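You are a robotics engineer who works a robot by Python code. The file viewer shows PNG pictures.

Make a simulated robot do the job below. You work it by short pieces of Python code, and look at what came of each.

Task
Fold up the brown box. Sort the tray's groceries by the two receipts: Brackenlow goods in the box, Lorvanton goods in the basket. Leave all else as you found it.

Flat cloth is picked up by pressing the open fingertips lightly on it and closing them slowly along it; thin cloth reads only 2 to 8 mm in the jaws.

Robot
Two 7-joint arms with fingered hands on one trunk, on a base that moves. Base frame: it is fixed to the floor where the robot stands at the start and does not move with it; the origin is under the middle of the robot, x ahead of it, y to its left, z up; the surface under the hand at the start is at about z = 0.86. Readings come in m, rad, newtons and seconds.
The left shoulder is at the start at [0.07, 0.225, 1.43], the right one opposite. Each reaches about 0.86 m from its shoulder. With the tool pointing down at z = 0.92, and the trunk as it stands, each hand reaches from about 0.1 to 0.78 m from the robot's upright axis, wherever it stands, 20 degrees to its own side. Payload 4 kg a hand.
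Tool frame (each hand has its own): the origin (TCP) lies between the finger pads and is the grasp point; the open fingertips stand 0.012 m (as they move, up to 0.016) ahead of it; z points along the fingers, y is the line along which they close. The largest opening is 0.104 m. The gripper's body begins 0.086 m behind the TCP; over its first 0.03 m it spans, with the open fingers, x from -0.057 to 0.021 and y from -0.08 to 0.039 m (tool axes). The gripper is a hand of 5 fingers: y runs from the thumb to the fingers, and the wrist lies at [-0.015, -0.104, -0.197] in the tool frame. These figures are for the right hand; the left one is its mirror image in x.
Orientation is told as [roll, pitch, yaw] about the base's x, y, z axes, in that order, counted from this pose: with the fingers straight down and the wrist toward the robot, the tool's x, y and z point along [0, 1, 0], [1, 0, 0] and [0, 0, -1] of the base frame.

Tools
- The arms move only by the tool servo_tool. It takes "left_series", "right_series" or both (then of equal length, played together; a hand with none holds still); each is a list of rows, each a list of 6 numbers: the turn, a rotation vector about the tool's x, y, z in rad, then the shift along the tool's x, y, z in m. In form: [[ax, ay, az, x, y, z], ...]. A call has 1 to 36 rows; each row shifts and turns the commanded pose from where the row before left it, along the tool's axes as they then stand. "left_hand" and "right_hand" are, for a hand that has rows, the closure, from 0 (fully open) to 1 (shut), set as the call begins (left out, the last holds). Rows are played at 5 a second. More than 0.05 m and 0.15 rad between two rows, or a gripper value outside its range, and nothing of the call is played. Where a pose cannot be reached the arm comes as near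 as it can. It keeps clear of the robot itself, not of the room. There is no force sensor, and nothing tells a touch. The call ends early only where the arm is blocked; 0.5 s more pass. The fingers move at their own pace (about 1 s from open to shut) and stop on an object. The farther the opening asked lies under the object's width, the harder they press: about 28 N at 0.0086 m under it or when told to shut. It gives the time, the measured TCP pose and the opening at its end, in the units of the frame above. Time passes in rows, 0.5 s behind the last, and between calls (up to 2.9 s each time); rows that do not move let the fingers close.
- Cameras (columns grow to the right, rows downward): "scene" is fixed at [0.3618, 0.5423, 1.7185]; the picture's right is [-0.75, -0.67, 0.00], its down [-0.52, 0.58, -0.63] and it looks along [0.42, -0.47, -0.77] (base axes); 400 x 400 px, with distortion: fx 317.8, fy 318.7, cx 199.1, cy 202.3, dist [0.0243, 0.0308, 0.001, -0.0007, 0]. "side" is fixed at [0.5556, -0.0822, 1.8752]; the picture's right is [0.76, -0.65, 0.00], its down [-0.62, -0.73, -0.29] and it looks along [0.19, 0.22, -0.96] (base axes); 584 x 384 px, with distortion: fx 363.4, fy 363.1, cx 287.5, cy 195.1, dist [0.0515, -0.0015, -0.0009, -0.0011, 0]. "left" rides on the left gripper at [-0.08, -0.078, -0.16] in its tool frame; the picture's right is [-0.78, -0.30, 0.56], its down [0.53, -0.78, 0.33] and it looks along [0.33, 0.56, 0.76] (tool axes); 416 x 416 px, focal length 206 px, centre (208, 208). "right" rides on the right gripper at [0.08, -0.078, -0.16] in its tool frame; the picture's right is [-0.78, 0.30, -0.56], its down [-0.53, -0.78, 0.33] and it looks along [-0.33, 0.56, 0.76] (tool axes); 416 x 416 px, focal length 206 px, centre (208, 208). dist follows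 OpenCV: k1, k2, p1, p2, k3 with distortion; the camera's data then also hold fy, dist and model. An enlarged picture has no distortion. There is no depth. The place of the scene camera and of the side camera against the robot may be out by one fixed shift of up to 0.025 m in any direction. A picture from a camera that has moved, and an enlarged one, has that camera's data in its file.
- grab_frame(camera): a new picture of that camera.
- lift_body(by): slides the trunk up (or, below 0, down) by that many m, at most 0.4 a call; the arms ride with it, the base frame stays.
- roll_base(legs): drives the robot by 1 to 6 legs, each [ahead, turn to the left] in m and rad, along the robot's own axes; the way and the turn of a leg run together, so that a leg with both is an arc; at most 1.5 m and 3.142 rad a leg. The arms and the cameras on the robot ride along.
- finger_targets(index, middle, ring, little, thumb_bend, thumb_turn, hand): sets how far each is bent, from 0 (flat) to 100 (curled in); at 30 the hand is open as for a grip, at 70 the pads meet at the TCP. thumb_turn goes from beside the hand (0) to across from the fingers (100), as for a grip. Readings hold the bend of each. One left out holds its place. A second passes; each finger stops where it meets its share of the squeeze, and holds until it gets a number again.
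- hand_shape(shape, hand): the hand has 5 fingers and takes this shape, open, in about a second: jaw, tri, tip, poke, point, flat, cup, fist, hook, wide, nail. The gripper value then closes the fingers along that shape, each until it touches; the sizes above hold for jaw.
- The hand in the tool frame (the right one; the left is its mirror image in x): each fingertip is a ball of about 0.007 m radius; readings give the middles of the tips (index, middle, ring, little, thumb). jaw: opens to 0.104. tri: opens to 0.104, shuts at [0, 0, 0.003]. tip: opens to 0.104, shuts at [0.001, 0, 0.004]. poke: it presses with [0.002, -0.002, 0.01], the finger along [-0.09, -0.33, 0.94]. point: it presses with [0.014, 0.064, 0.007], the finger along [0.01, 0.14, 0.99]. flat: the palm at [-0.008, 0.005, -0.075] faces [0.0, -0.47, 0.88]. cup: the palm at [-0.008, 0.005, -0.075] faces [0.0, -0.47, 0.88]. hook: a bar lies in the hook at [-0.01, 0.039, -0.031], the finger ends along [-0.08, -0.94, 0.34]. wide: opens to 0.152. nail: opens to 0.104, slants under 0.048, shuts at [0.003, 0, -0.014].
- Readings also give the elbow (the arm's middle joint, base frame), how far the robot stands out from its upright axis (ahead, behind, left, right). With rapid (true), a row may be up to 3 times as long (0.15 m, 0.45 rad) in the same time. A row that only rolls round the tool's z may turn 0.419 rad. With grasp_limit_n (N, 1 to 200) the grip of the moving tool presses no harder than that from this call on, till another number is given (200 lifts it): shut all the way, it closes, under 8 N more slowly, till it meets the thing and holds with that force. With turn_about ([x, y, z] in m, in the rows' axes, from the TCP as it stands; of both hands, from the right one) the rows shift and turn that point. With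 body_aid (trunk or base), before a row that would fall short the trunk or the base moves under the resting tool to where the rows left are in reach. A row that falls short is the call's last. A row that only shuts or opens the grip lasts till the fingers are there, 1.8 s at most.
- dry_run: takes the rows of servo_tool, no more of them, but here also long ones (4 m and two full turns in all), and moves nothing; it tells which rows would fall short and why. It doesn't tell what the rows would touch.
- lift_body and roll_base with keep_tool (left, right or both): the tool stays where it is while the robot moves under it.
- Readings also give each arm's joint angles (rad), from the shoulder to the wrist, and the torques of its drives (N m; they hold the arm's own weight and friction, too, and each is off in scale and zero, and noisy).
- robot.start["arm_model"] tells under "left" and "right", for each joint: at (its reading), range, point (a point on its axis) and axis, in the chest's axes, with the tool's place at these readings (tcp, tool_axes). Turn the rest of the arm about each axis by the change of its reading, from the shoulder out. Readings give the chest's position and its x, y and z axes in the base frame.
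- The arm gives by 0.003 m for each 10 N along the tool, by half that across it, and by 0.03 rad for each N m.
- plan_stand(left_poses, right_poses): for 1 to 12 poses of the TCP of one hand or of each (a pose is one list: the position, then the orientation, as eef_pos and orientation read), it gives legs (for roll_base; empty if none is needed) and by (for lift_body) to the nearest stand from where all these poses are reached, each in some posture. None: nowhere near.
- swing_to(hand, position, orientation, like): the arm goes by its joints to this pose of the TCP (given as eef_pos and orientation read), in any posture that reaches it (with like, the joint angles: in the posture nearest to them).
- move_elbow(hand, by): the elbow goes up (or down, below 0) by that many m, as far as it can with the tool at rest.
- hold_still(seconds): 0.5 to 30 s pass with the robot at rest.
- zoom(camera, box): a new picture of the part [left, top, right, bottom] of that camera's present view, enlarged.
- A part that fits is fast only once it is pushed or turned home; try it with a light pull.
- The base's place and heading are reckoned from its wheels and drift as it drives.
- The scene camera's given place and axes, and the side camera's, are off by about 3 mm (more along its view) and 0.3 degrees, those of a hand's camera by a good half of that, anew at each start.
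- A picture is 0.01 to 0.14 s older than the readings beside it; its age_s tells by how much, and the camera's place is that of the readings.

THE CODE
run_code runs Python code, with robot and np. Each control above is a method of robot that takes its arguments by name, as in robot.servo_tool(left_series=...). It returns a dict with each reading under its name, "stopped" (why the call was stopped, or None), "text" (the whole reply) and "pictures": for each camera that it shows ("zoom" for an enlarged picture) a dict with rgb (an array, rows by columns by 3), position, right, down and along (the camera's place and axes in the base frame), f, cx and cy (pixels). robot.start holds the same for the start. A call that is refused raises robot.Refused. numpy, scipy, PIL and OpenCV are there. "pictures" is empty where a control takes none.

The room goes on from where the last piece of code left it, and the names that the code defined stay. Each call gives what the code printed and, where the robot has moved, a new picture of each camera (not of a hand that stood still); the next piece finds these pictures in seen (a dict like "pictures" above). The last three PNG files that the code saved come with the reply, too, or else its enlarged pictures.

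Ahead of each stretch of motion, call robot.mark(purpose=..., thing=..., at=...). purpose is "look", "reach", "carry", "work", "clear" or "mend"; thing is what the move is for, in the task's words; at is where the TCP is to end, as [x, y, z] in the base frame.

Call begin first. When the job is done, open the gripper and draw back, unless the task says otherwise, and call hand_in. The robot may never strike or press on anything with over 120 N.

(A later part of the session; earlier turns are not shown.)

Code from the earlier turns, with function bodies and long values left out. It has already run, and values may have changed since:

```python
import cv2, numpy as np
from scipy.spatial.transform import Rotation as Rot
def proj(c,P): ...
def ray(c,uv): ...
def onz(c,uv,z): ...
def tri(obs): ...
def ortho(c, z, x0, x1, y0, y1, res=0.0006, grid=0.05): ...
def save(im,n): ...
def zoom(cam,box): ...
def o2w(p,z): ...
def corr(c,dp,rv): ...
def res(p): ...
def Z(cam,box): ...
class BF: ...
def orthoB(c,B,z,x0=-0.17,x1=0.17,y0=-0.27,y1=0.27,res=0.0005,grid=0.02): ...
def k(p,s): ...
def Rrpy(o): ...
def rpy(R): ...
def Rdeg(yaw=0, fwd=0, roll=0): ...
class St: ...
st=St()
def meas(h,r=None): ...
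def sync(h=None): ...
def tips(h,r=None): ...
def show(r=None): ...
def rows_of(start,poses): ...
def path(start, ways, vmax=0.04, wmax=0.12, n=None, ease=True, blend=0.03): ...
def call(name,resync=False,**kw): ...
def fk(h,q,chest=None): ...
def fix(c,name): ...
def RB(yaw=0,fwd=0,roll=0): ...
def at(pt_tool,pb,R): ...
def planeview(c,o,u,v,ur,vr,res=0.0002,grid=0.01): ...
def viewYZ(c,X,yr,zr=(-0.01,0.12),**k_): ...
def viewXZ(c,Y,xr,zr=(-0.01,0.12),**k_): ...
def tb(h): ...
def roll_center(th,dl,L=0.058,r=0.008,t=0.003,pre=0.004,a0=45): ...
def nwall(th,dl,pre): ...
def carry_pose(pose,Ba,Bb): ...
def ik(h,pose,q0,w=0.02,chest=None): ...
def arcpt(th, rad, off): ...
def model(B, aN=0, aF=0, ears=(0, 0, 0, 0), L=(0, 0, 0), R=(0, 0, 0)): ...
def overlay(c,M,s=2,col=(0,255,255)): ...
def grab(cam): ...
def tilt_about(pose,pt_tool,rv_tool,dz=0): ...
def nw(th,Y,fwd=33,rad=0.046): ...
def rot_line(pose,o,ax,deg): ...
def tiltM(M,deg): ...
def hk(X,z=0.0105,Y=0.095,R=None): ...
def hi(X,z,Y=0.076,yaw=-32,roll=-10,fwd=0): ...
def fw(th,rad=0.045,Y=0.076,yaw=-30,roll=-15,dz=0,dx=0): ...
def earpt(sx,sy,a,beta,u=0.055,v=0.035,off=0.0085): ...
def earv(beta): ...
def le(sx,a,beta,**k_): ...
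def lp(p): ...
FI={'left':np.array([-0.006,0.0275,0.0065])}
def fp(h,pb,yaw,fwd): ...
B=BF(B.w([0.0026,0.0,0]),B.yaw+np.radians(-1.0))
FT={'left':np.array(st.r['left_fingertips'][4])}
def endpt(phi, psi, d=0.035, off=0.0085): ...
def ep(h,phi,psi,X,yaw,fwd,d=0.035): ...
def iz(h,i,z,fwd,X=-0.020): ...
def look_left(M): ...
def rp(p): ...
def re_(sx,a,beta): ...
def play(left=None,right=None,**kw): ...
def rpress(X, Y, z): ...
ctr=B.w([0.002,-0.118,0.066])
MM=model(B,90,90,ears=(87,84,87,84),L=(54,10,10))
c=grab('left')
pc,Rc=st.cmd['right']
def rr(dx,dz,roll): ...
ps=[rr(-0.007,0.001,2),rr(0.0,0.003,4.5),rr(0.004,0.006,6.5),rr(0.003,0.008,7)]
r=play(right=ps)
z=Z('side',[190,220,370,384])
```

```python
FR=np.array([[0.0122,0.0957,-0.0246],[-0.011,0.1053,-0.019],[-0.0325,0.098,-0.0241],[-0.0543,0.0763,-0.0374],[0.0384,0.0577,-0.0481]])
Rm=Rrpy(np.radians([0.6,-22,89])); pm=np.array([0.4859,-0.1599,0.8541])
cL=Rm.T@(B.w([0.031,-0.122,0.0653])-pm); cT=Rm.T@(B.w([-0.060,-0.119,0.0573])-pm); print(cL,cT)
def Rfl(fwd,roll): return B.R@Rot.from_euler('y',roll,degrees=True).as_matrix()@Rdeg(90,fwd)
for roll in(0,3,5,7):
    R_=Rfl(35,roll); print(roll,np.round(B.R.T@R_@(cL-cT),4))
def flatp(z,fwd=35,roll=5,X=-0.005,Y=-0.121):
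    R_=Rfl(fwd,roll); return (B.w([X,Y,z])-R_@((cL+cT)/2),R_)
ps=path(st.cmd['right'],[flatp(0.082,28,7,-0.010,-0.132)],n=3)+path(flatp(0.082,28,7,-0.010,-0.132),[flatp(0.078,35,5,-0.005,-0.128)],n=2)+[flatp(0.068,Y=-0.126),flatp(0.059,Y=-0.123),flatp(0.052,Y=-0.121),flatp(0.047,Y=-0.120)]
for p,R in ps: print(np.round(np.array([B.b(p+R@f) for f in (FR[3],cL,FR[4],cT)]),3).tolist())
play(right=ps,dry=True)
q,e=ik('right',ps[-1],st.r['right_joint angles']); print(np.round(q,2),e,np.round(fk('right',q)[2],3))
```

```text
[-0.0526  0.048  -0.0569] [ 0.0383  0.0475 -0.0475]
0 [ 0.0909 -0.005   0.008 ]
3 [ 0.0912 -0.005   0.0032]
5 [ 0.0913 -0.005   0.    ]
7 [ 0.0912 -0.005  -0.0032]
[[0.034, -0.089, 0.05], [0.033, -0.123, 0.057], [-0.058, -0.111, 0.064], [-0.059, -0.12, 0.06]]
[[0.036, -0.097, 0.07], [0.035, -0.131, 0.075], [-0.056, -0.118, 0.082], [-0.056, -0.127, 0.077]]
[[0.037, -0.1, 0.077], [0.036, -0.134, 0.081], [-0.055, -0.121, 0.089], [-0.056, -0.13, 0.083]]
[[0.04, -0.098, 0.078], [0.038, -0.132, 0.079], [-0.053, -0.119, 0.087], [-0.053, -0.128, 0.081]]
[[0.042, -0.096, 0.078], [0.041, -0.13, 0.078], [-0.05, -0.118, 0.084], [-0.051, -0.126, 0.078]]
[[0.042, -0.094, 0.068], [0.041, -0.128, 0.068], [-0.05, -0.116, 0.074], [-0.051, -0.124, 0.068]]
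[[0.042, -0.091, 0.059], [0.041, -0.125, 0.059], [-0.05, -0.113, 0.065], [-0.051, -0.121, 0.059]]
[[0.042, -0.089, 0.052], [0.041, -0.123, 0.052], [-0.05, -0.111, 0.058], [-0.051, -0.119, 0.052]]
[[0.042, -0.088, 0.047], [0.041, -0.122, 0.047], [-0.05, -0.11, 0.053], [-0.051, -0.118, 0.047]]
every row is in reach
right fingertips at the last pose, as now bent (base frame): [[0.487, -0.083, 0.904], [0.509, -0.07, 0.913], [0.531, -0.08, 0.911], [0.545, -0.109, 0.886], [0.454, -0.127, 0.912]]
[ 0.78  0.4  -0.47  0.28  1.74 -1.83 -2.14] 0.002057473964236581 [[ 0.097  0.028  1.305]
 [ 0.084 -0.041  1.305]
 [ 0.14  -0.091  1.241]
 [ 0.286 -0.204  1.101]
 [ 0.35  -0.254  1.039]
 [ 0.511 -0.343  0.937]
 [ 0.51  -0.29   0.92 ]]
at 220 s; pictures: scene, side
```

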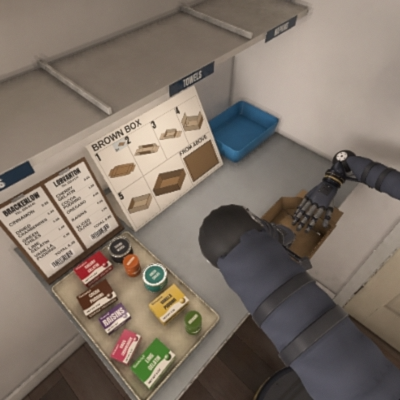

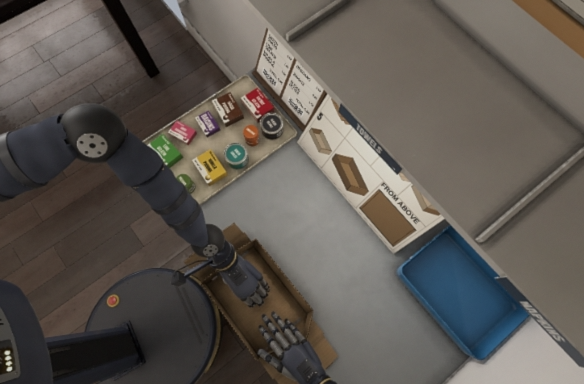

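```python
ps=path(st.cmd['right'],[flatp(0.080,27,7,-0.008,-0.126),flatp(0.079,33,5,-0.005,-0.124)],vmax=0.025,blend=0.008)
robot.mark(purpose='mend',thing='brown box, far right ear',at=[float(x) for x in flatp(0.047,33)[0]])
r=play(right=ps,rh=0.0)
print(tb('right'),r['right_fingertips'],r['right_shape'])
MM=model(B,70,70,ears=(87,78,87,75),L=(54,10,10))
z=Z('scene',[250,150,370,270]); save(overlay(z,MM,2),'b.png')
z=Z('side',[190,220,370,384]); save(overlay(z,MM,2),'c.png')
c=grab('right'); save(overlay(c,MM,2),'a.png')
```

```text
t 220.6 stopped None base [0.0615, 0.1896, -0.193] chest z 1.3055
left [0.5028 0.0262 0.8741] [  0.3  -0.2 -88.9] err mm [ 3.9 -7.  13.1] deg [-1.7 -0.4 -0.1] open 0.0749 bend [40.0, 42.0, 40.0, 41.0, 42.0, 99.0] elbow [0.4938, 0.3217, 1.3129]
right [ 0.4896 -0.153   0.8699] [  6.1 -33.3  86.1] err mm [-0.5 -2.6  0.8] deg [0.5 0.1 0.2] open 0.0 bend [0.0, 0.0, 0.0, 0.0, 71.0, 0.0] elbow [0.2495, -0.2307, 1.0855]
[[-0.0246 -0.0718  0.0856]
 [-0.0015 -0.0609  0.0836]
 [ 0.02   -0.0697  0.0819]
 [ 0.0423 -0.0945  0.0787]
 [-0.052  -0.1176  0.0844]] [[0.0123, 0.0963, -0.0249], [-0.011, 0.1053, -0.019], [-0.0325, 0.098, -0.0241], [-0.0549, 0.0766, -0.0368], [0.0396, 0.0561, -0.0471]] flat
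at 221 s; pictures: scene, right, side, b.png, c.png, a.png
```

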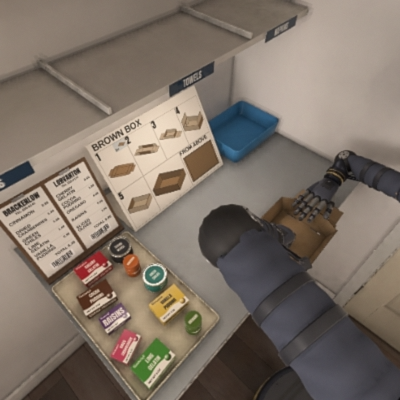

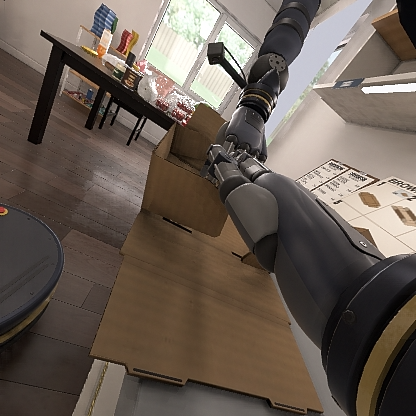

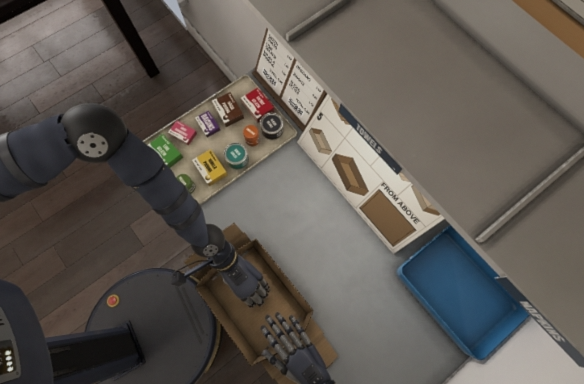

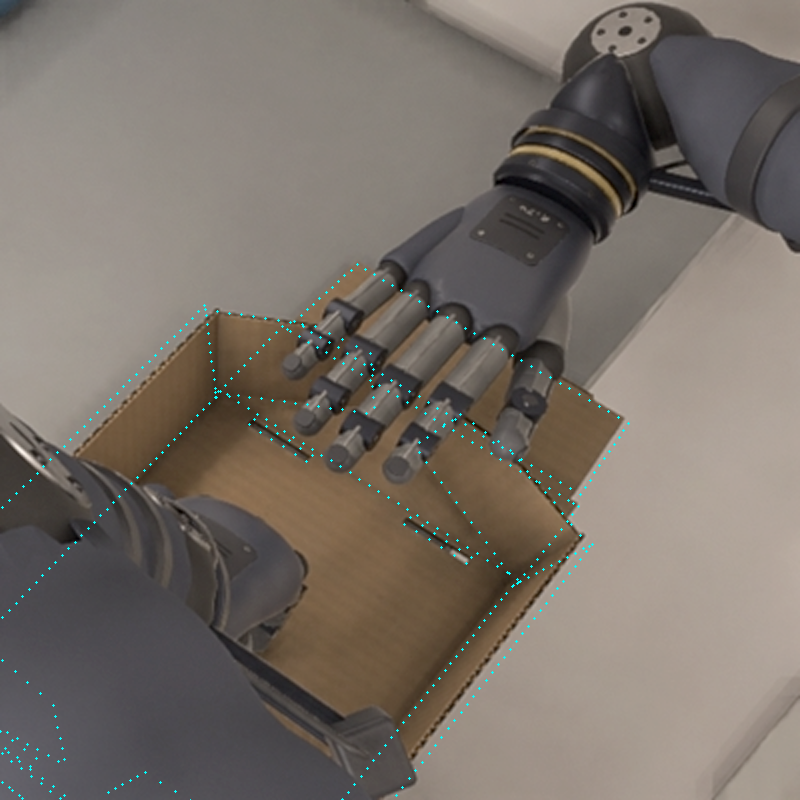

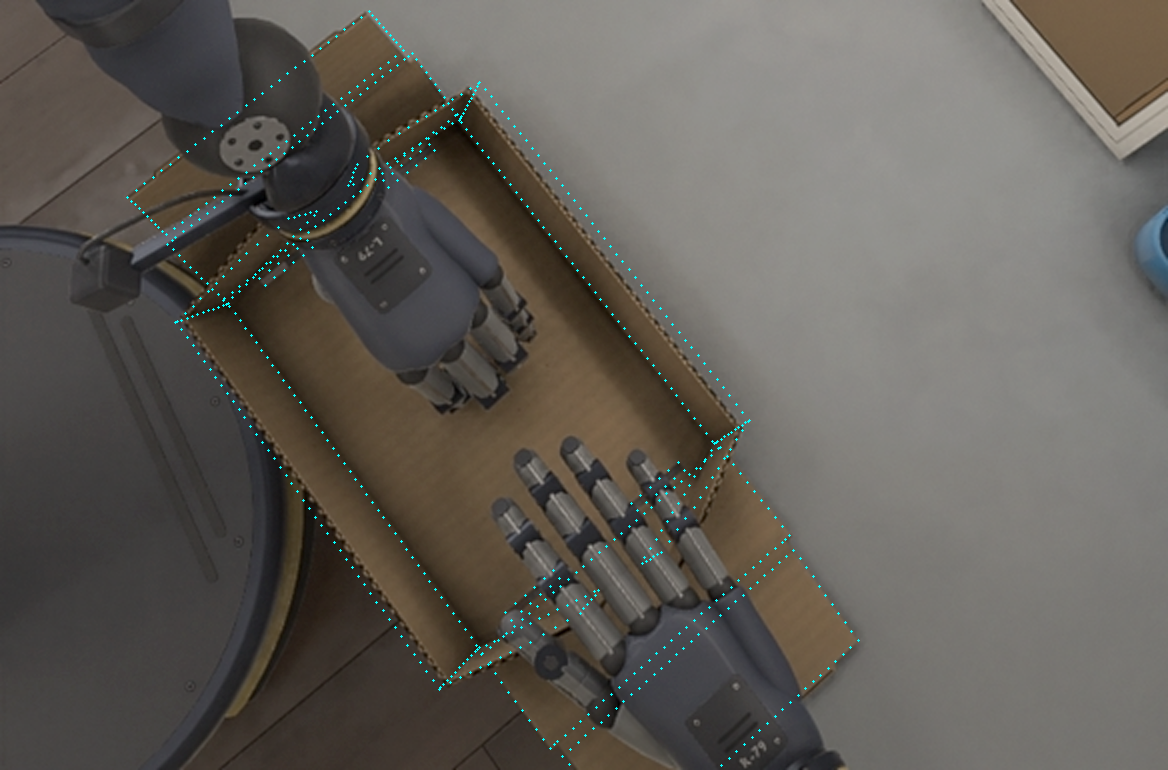

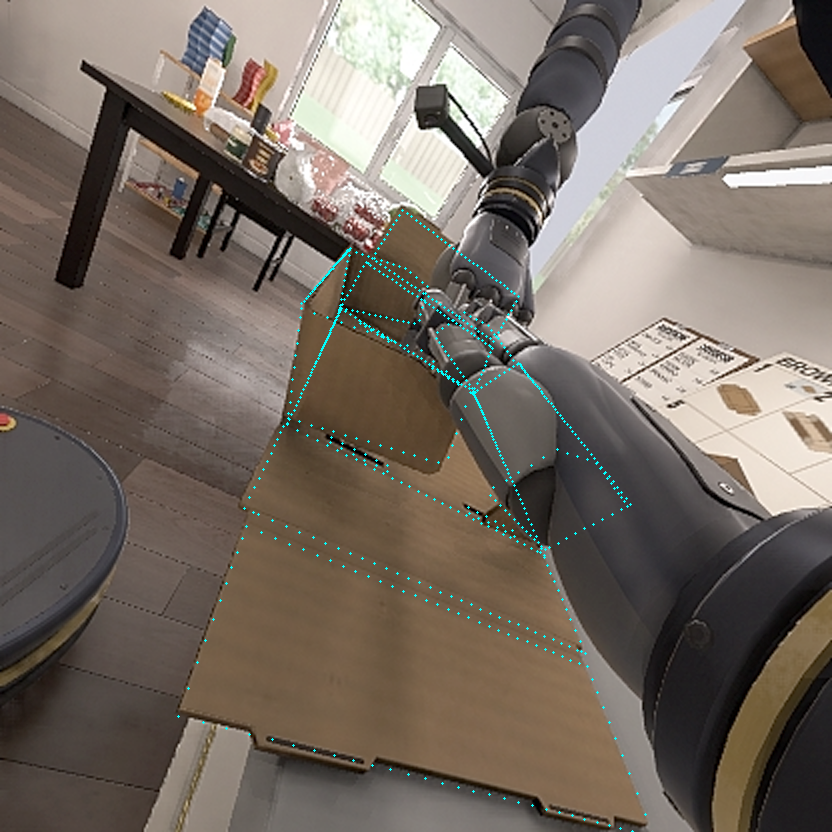

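```python
ps=[flatp(0.070,34.5,Y=-0.126),flatp(0.062,35,Y=-0.124),flatp(0.055,35,Y=-0.122),flatp(0.049,35,Y=-0.120),flatp(0.045,35,Y=-0.118)]
r=play(right=ps)
print(tb('right'),r['right_joint torques'],r['right_joint angles'])
MM=model(B,90,90,ears=(87,75,87,65),L=(54,10,10))
z=Z('scene',[250,150,370,270]); save(overlay(z,MM,2),'b.png')
z=Z('side',[190,220,370,384]); save(overlay(z,MM,2),'c.png')
c=grab('left'); save(overlay(c,MM,2),'a.png')
```

```text
t 222.1 stopped None base [0.0615, 0.1896, -0.193] chest z 1.3048
left [0.5024 0.0264 0.8741] [  0.6  -0.2 -88.8] err mm [ 3.5 -6.8 13.1] deg [-1.7 -0.6  0. ] open 0.075 bend [40.0, 42.0, 40.0, 41.0, 42.0, 99.0] elbow [0.4959, 0.3207, 1.3133]
right [ 0.4921 -0.1471  0.8433] [  5.2 -35.9  86. ] err mm [ 1.9 -5.2  8.5] deg [ 1.  -0.8 -0.2] open 0.0 bend [0.0, 0.0, 0.0, 0.0, 71.0, 0.0] elbow [0.2945, -0.2069, 1.1027]
[[-0.0227 -0.0691  0.0618]
 [ 0.0006 -0.0584  0.0606]
 [ 0.022  -0.0674  0.0588]
 [ 0.0445 -0.0917  0.055 ]
 [-0.0471 -0.1134  0.0613]] [6.2, 3.41, -2.26, 1.6, -2.02, 1.21, -0.14] [0.801, 0.405, -0.464, 0.25, 1.745, -1.852, -2.161]
at 222 s; pictures: scene, right, side, b.png, c.png, a.png
```

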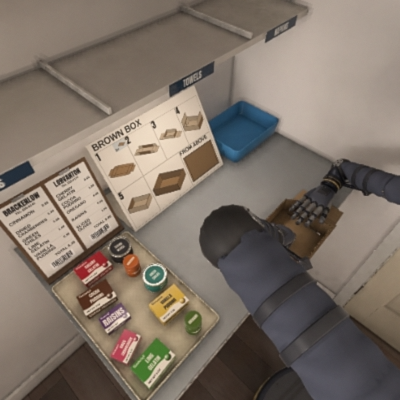

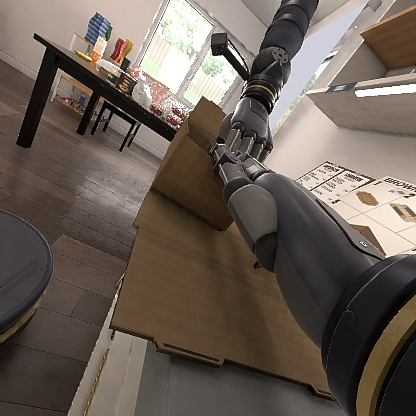

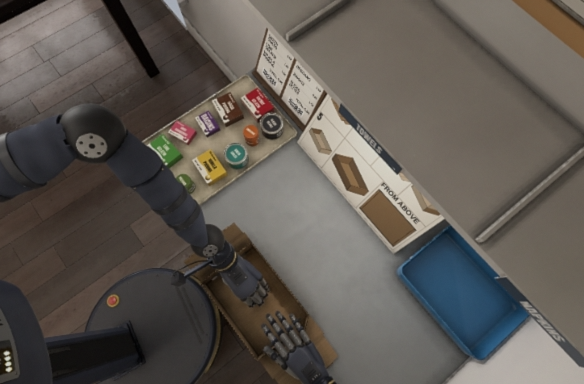

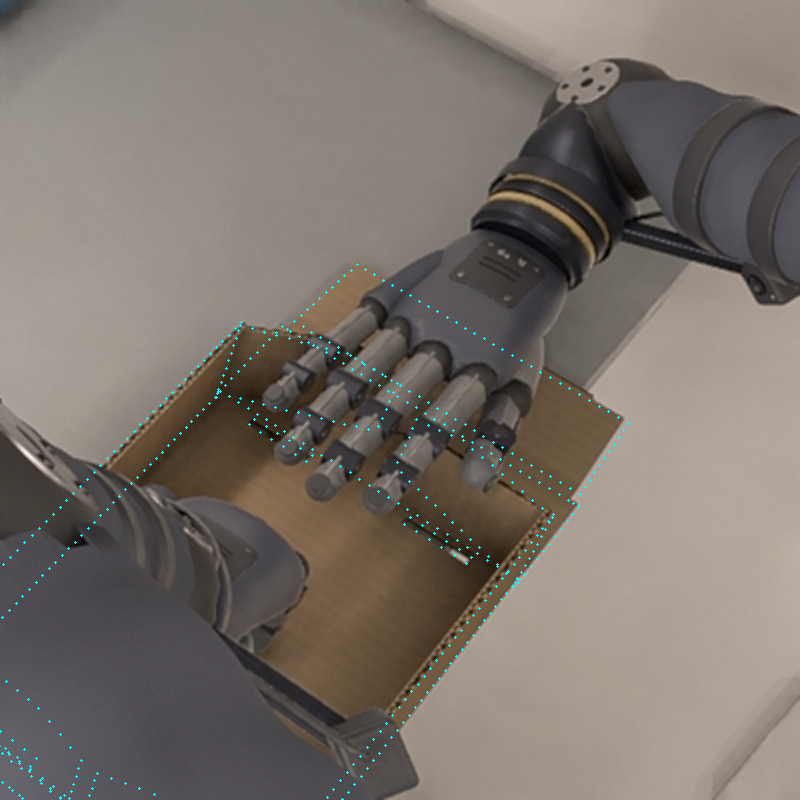

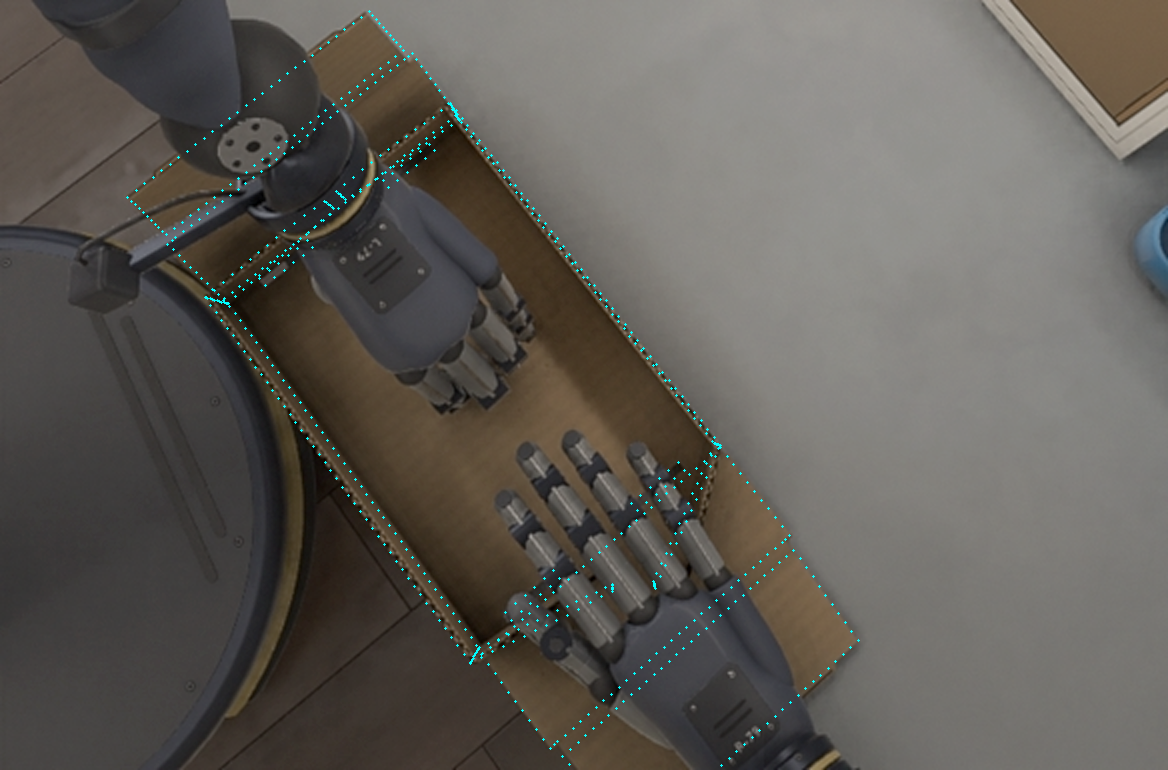

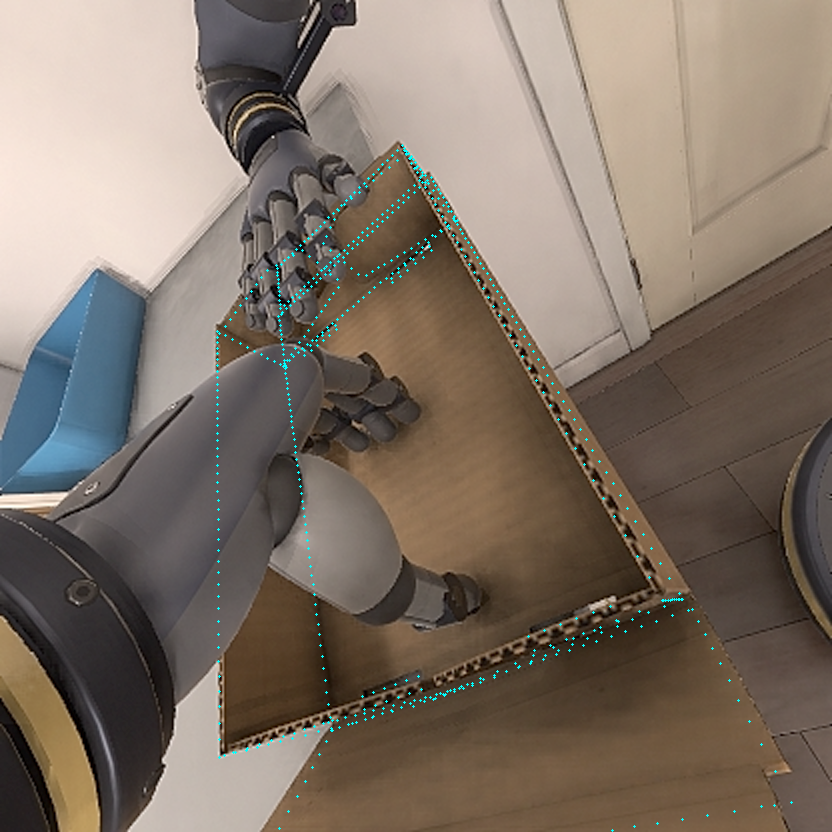

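```python
def lz(i,z,fwd,X=-0.020): return iz('left',i,z,fwd,X)
s0=endpt(54,20,0.045); print(s0)
out=path(st.cmd['left'],[(B.w([-0.012,0.052,0.085]),RB(-89,2)),lz(0.0,0.143,10),lz(s0[0]-0.014,0.136,16),lz(s0[0]-0.010,s0[1]+0.002,18)],vmax=0.042,blend=0.02)
fold=[]
for phi,psi,d,fw in((58,20,0.045,18),(68,23,0.045,18),(79,28,0.045,18),(88,36,0.045,17),(91,50,0.044,15),(91,65,0.042,11),(91,80,0.039,7)):
    fold.append(ep('left',phi,psi,-0.020,90,fw,d))
fold2=[lz(0.042,0.069,3),lz(0.042,0.058,-1),lz(0.042,0.046,-6),lz(0.0415,0.035,-10),lz(0.040,0.027,-12)]
for p,R in out+fold+fold2:
    a_=B.b(p+R@FI['left']); b_=B.b(p+R@FT['left']); print(np.round([0.1185-a_[1],a_[2],0.1185-b_[1],b_[2]],4))
play(left=out+fold+fold2,dry=True)
```

```text
[-0.058  0.096]
[0.0963 0.02   0.0436 0.0217]
[0.0944 0.0604 0.0418 0.0606]
[0.078  0.0924 0.0254 0.0906]
[ 0.0441  0.1144 -0.0083  0.1099]
[ 0.01    0.1359 -0.0421  0.1287]
[-0.028   0.1403 -0.0795  0.1302]
[-0.0643  0.1337 -0.1152  0.1207]
[-0.0694  0.1114 -0.1199  0.0969]
[-0.068   0.098  -0.1183  0.083 ]
[-0.0513  0.0999 -0.1016  0.0848]
[-0.0309  0.1078 -0.0812  0.0927]
[-0.0058  0.1114 -0.0561  0.0964]
[ 0.018   0.1088 -0.0326  0.0946]
[ 0.0329  0.1006 -0.0181  0.0881]
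[ 0.0398  0.0907 -0.012   0.0818]
[ 0.0428  0.0798 -0.0095  0.0746]
[ 0.042   0.069  -0.0105  0.0675]
[ 0.042   0.058  -0.0105  0.0601]
[ 0.042   0.046  -0.0101  0.0527]
[ 0.0415  0.035  -0.01    0.0453]
[ 0.04    0.027  -0.0111  0.0391]
every row is in reach
left fingertips at the last pose, as now bent (base frame): [[0.491, 0.042, 0.88], [0.508, 0.045, 0.882], [0.525, 0.041, 0.884], [0.54, 0.037, 0.898], [0.499, 0.134, 0.901]]
at 222 s; pictures: scene, side
```

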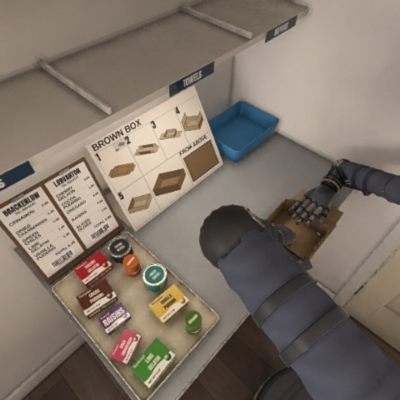

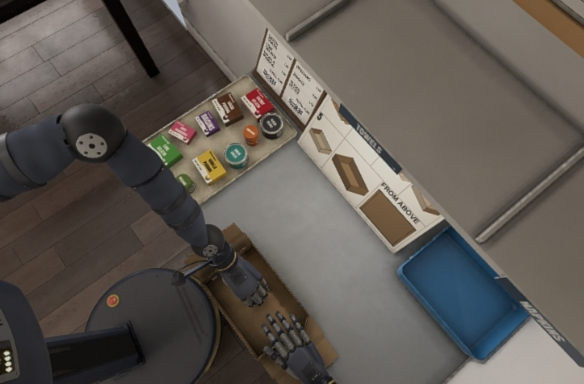

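```python
robot.mark(purpose='reach',thing='brown box, left end flap',at=[float(x) for x in out[-1][0]])
r=play(left=out,lh=0.605)
print(tb('left')); print(tb('right'))
MM=model(B,90,90,ears=(87,75,87,65),L=(54,10,10))
z=Z('side',[170,200,370,384]); save(overlay(z,MM,2),'c.png')
c=grab('left'); save(overlay(c,MM,2),'a.png')
c=grab('right'); save(overlay(c,MM,2),'b.png')
```

```text
t 225.1 stopped None base [0.0615, 0.1896, -0.193] chest z 1.3057
left [0.4982 0.197  0.9531] [  0.5 -17.7 -90.9] err mm [-0.9 -1.2  1. ] deg [ 0.3 -0.4  0. ] open 0.04 bend [55.0, 54.0, 54.0, 54.0, 55.0, 100.0] elbow [0.4452, 0.5876, 1.2983]
right [ 0.4929 -0.1473  0.8443] [  6.4 -36.   85.5] err mm [ 2.7 -5.4  9.5] deg [1.2 0.2 0. ] open 0.0 bend [0.0, 0.0, 0.0, 2.0, 33.0, 5.0] elbow [0.2953, -0.2048, 1.1062]
[[-0.0208  0.1857  0.0985]
 [-0.0041  0.1831  0.0988]
 [ 0.0123  0.1851  0.1029]
 [ 0.0279  0.1867  0.1154]
 [-0.0142  0.2372  0.0834]]
[[-0.0209 -0.0695  0.063 ]
 [ 0.0023 -0.0587  0.0615]
 [ 0.0237 -0.0676  0.0593]
 [ 0.0456 -0.0928  0.0538]
 [-0.0498 -0.1152  0.0609]]
at 225 s; pictures: scene, left, side, c.png, a.png, b.png
```

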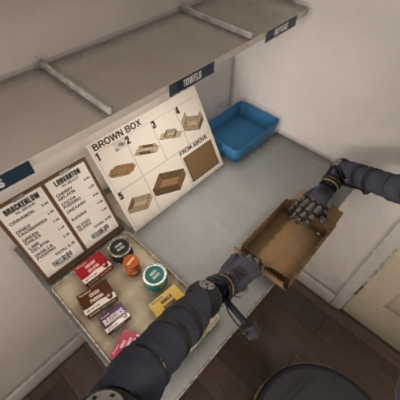

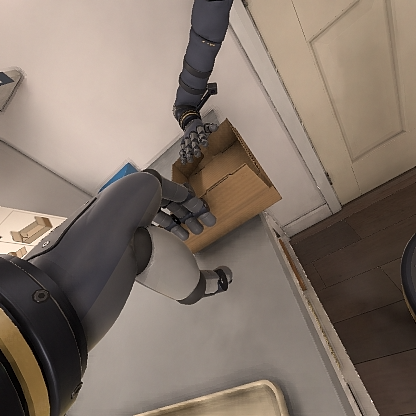

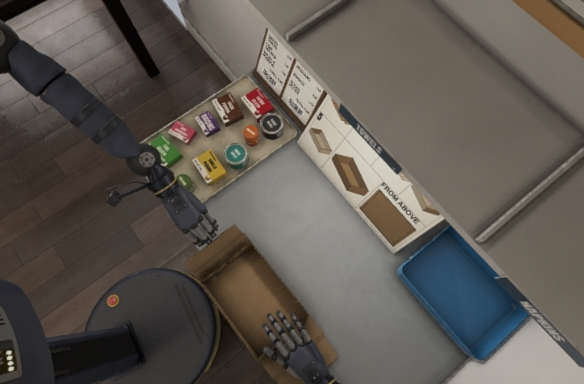

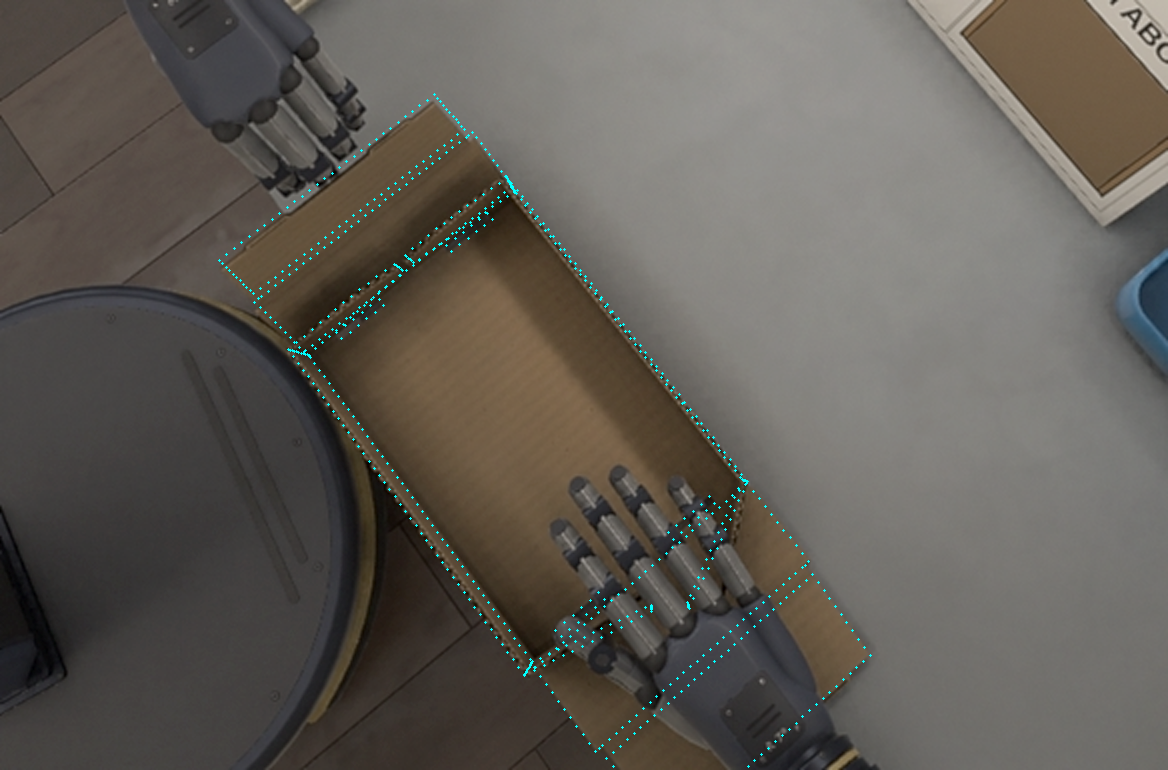

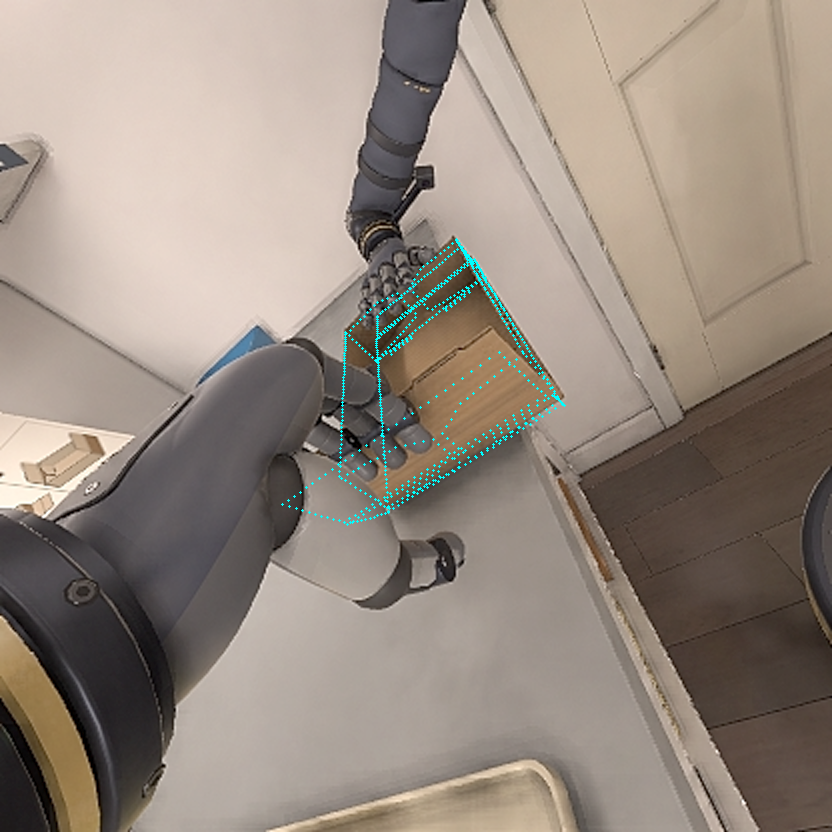

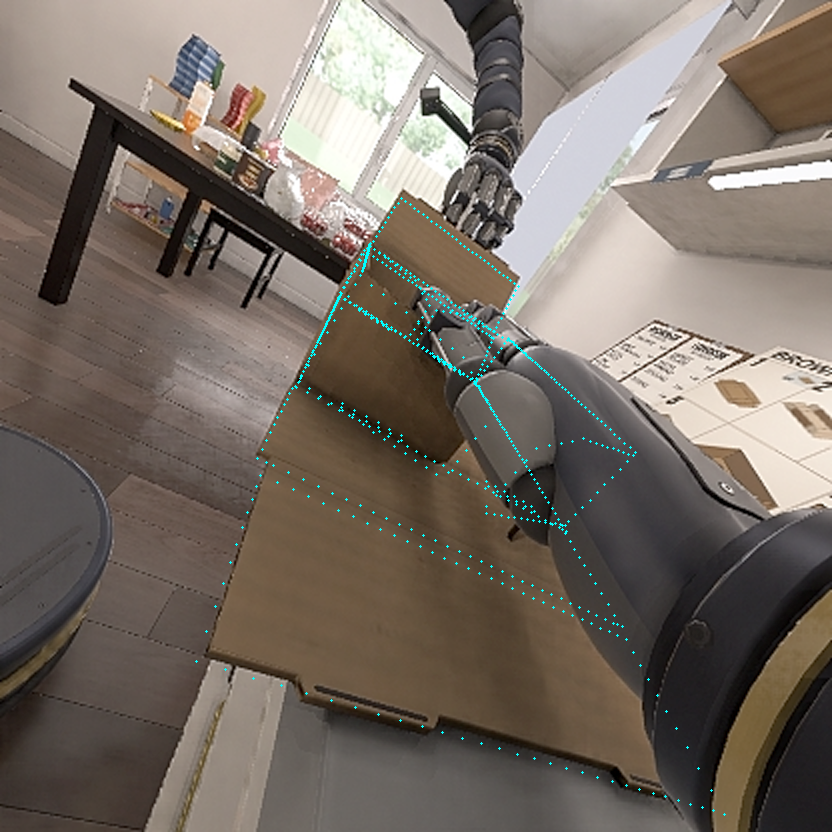

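```python
robot.mark(purpose='work',thing='brown box, left end flap',at=[float(x) for x in fold2[-1][0]])
r=play(left=fold)
print(tb('left')); print(tb('right'))
MM=model(B,90,90,ears=(90,75,90,65),L=(91,40,40))
z=Z('side',[170,200,370,384]); save(overlay(z,MM,2),'c.png')
c=grab('left'); save(overlay(c,MM,2),'a.png')
z=Z('scene',[220,180,350,310]); save(overlay(z,MM,2),'b.png')
```

```text
t 227.0 stopped None base [0.0615, 0.1896, -0.193] chest z 1.3058
left [0.4979 0.0851 0.9403] [  0.2  -7.  -90.9] err mm [ 0.3 -2.7  1.3] deg [ 0.  -0.2 -0. ] open 0.04 bend [54.0, 53.0, 54.0, 54.0, 55.0, 100.0] elbow [0.5041, 0.4297, 1.3478]
right [ 0.4934 -0.1458  0.8462] [  6.7 -35.9  85.3] err mm [ 3.2 -3.9 11.4] deg [ 1.1  0.4 -0. ] open 0.0 bend [0.0, 0.0, 0.0, 0.0, 73.0, 0.0] elbow [0.2953, -0.2048, 1.1062]
[[-0.0195  0.0734  0.0808]
 [-0.0023  0.0709  0.0809]
 [ 0.0135  0.0721  0.0849]
 [ 0.0292  0.0713  0.0974]
 [-0.013   0.1269  0.0755]]
[[-0.02   -0.0678  0.0648]
 [ 0.0032 -0.0571  0.0631]
 [ 0.0246 -0.066   0.0609]
 [ 0.0476 -0.0922  0.0569]
 [-0.0478 -0.1135  0.063 ]]
at 227 s; pictures: scene, left, side, c.png, a.png, b.png
```

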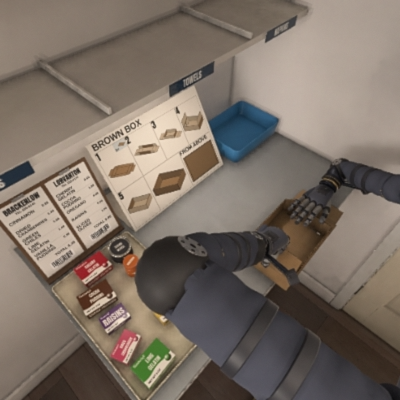

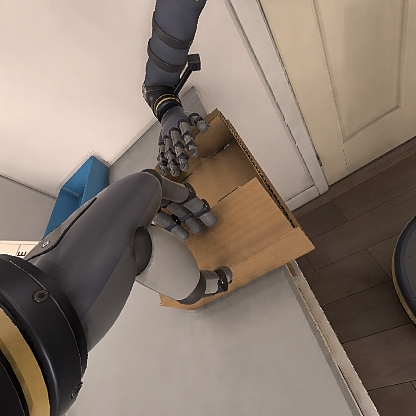

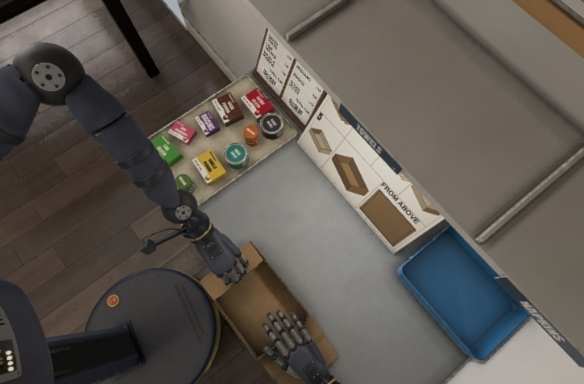

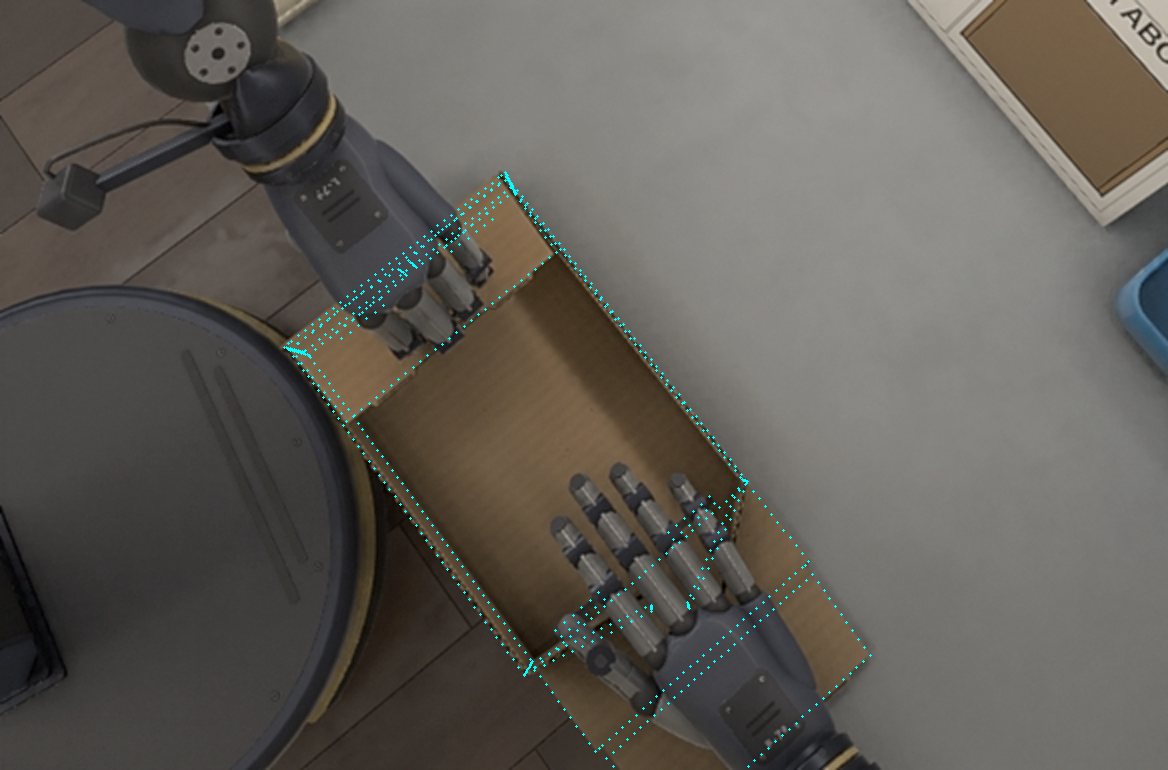

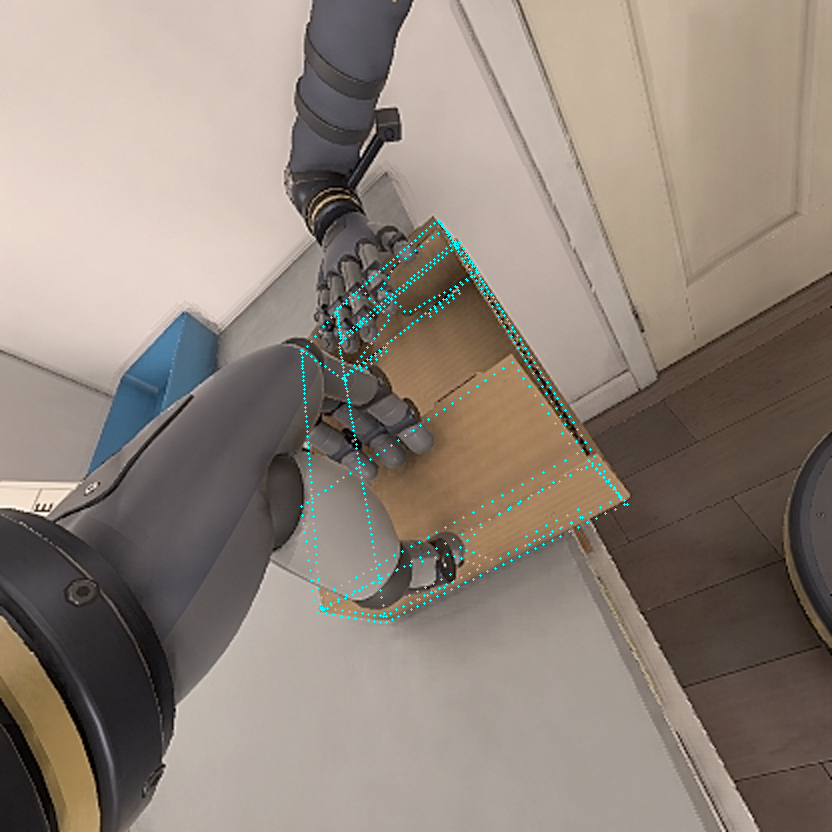

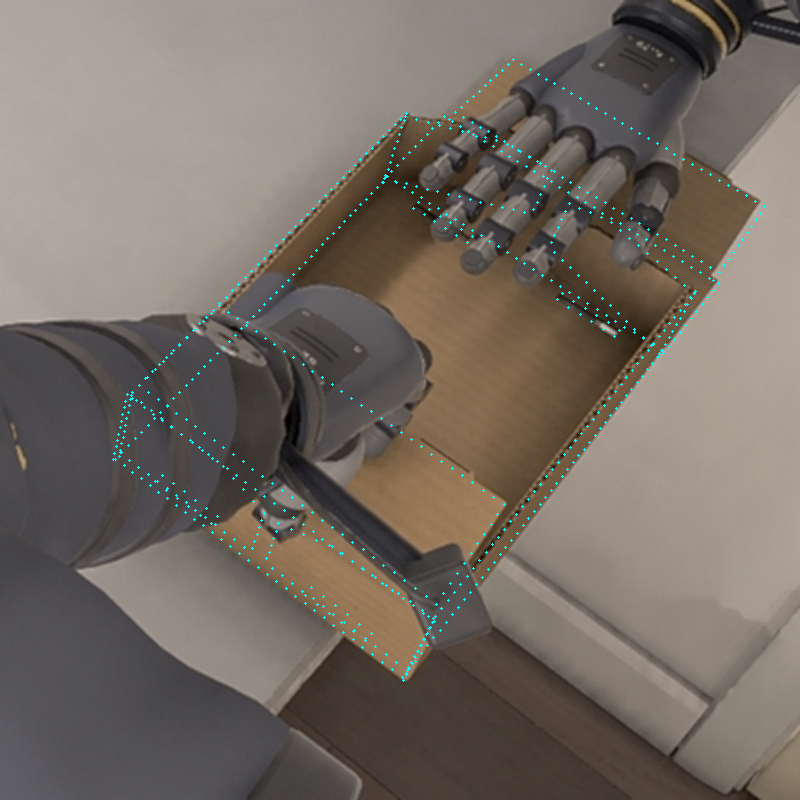

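```python
z=robot.zoom(camera='left',box=[230,150,330,270])['pictures']['zoom']; save(z['rgb'],'a.png')
z=Z('side',[235,235,285,285]); save(z['rgb'],'b.png')
z=Z('side',[192,265,242,315]); save(z['rgb'],'c.png')
```

```text
at 227 s; pictures: a.png, b.png, c.png
```

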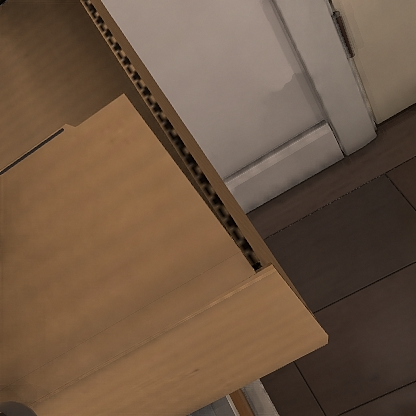

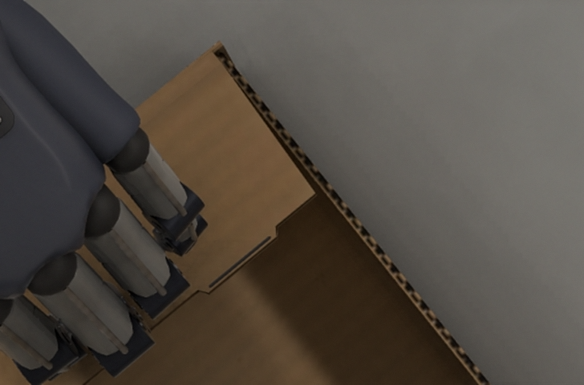

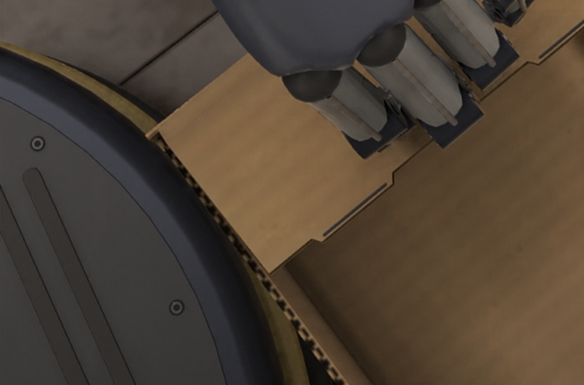

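```python
fold2=[lz(0.0395,0.069,3),lz(0.039,0.058,-1),lz(0.039,0.046,-6),lz(0.0385,0.035,-10),lz(0.0375,0.027,-12)]
r=play(left=fold2)
print(tb('left')); print(tb('right'))
MM=model(B,90,90,ears=(90,75,90,65),L=(90,74,74))
z=Z('side',[190,225,310,345]); save(overlay(z,MM,2),'c.png')
c=grab('left'); save(overlay(c,MM,2),'a.png')
z=Z('scene',[220,180,350,310]); save(overlay(z,MM,2),'b.png')
```

```text
t 231.0 stopped None base [0.0615, 0.1896, -0.193] chest z 1.3051
left [0.4968 0.0882 0.8956] [  0.3  12.  -91. ] err mm [-0.8 -3.4  0.6] deg [ 0.  -0.3 -0.2] open 0.0411 bend [54.0, 54.0, 54.0, 54.0, 55.0, 100.0] elbow [0.4958, 0.4375, 1.2305]
right [ 0.4929 -0.1469  0.8439] [  5.7 -35.9  86. ] err mm [ 2.7 -5.   9.1] deg [ 1.1 -0.4  0.1] open 0.0 bend [0.0, 0.0, 0.0, 0.0, 71.0, 0.0] elbow [0.2903, -0.21, 1.1026]
[[-0.0212  0.0762  0.0278]
 [-0.0043  0.0766  0.0269]
 [ 0.0123  0.0755  0.031 ]
 [ 0.028   0.0706  0.0425]
 [-0.0141  0.1304  0.0399]]
[[-0.0217 -0.069   0.0625]
 [ 0.0015 -0.0582  0.0611]
 [ 0.023  -0.067   0.0592]
 [ 0.0454 -0.0927  0.0558]
 [-0.0438 -0.113   0.0612]]
at 231 s; pictures: scene, left, side, c.png, a.png, b.png
```

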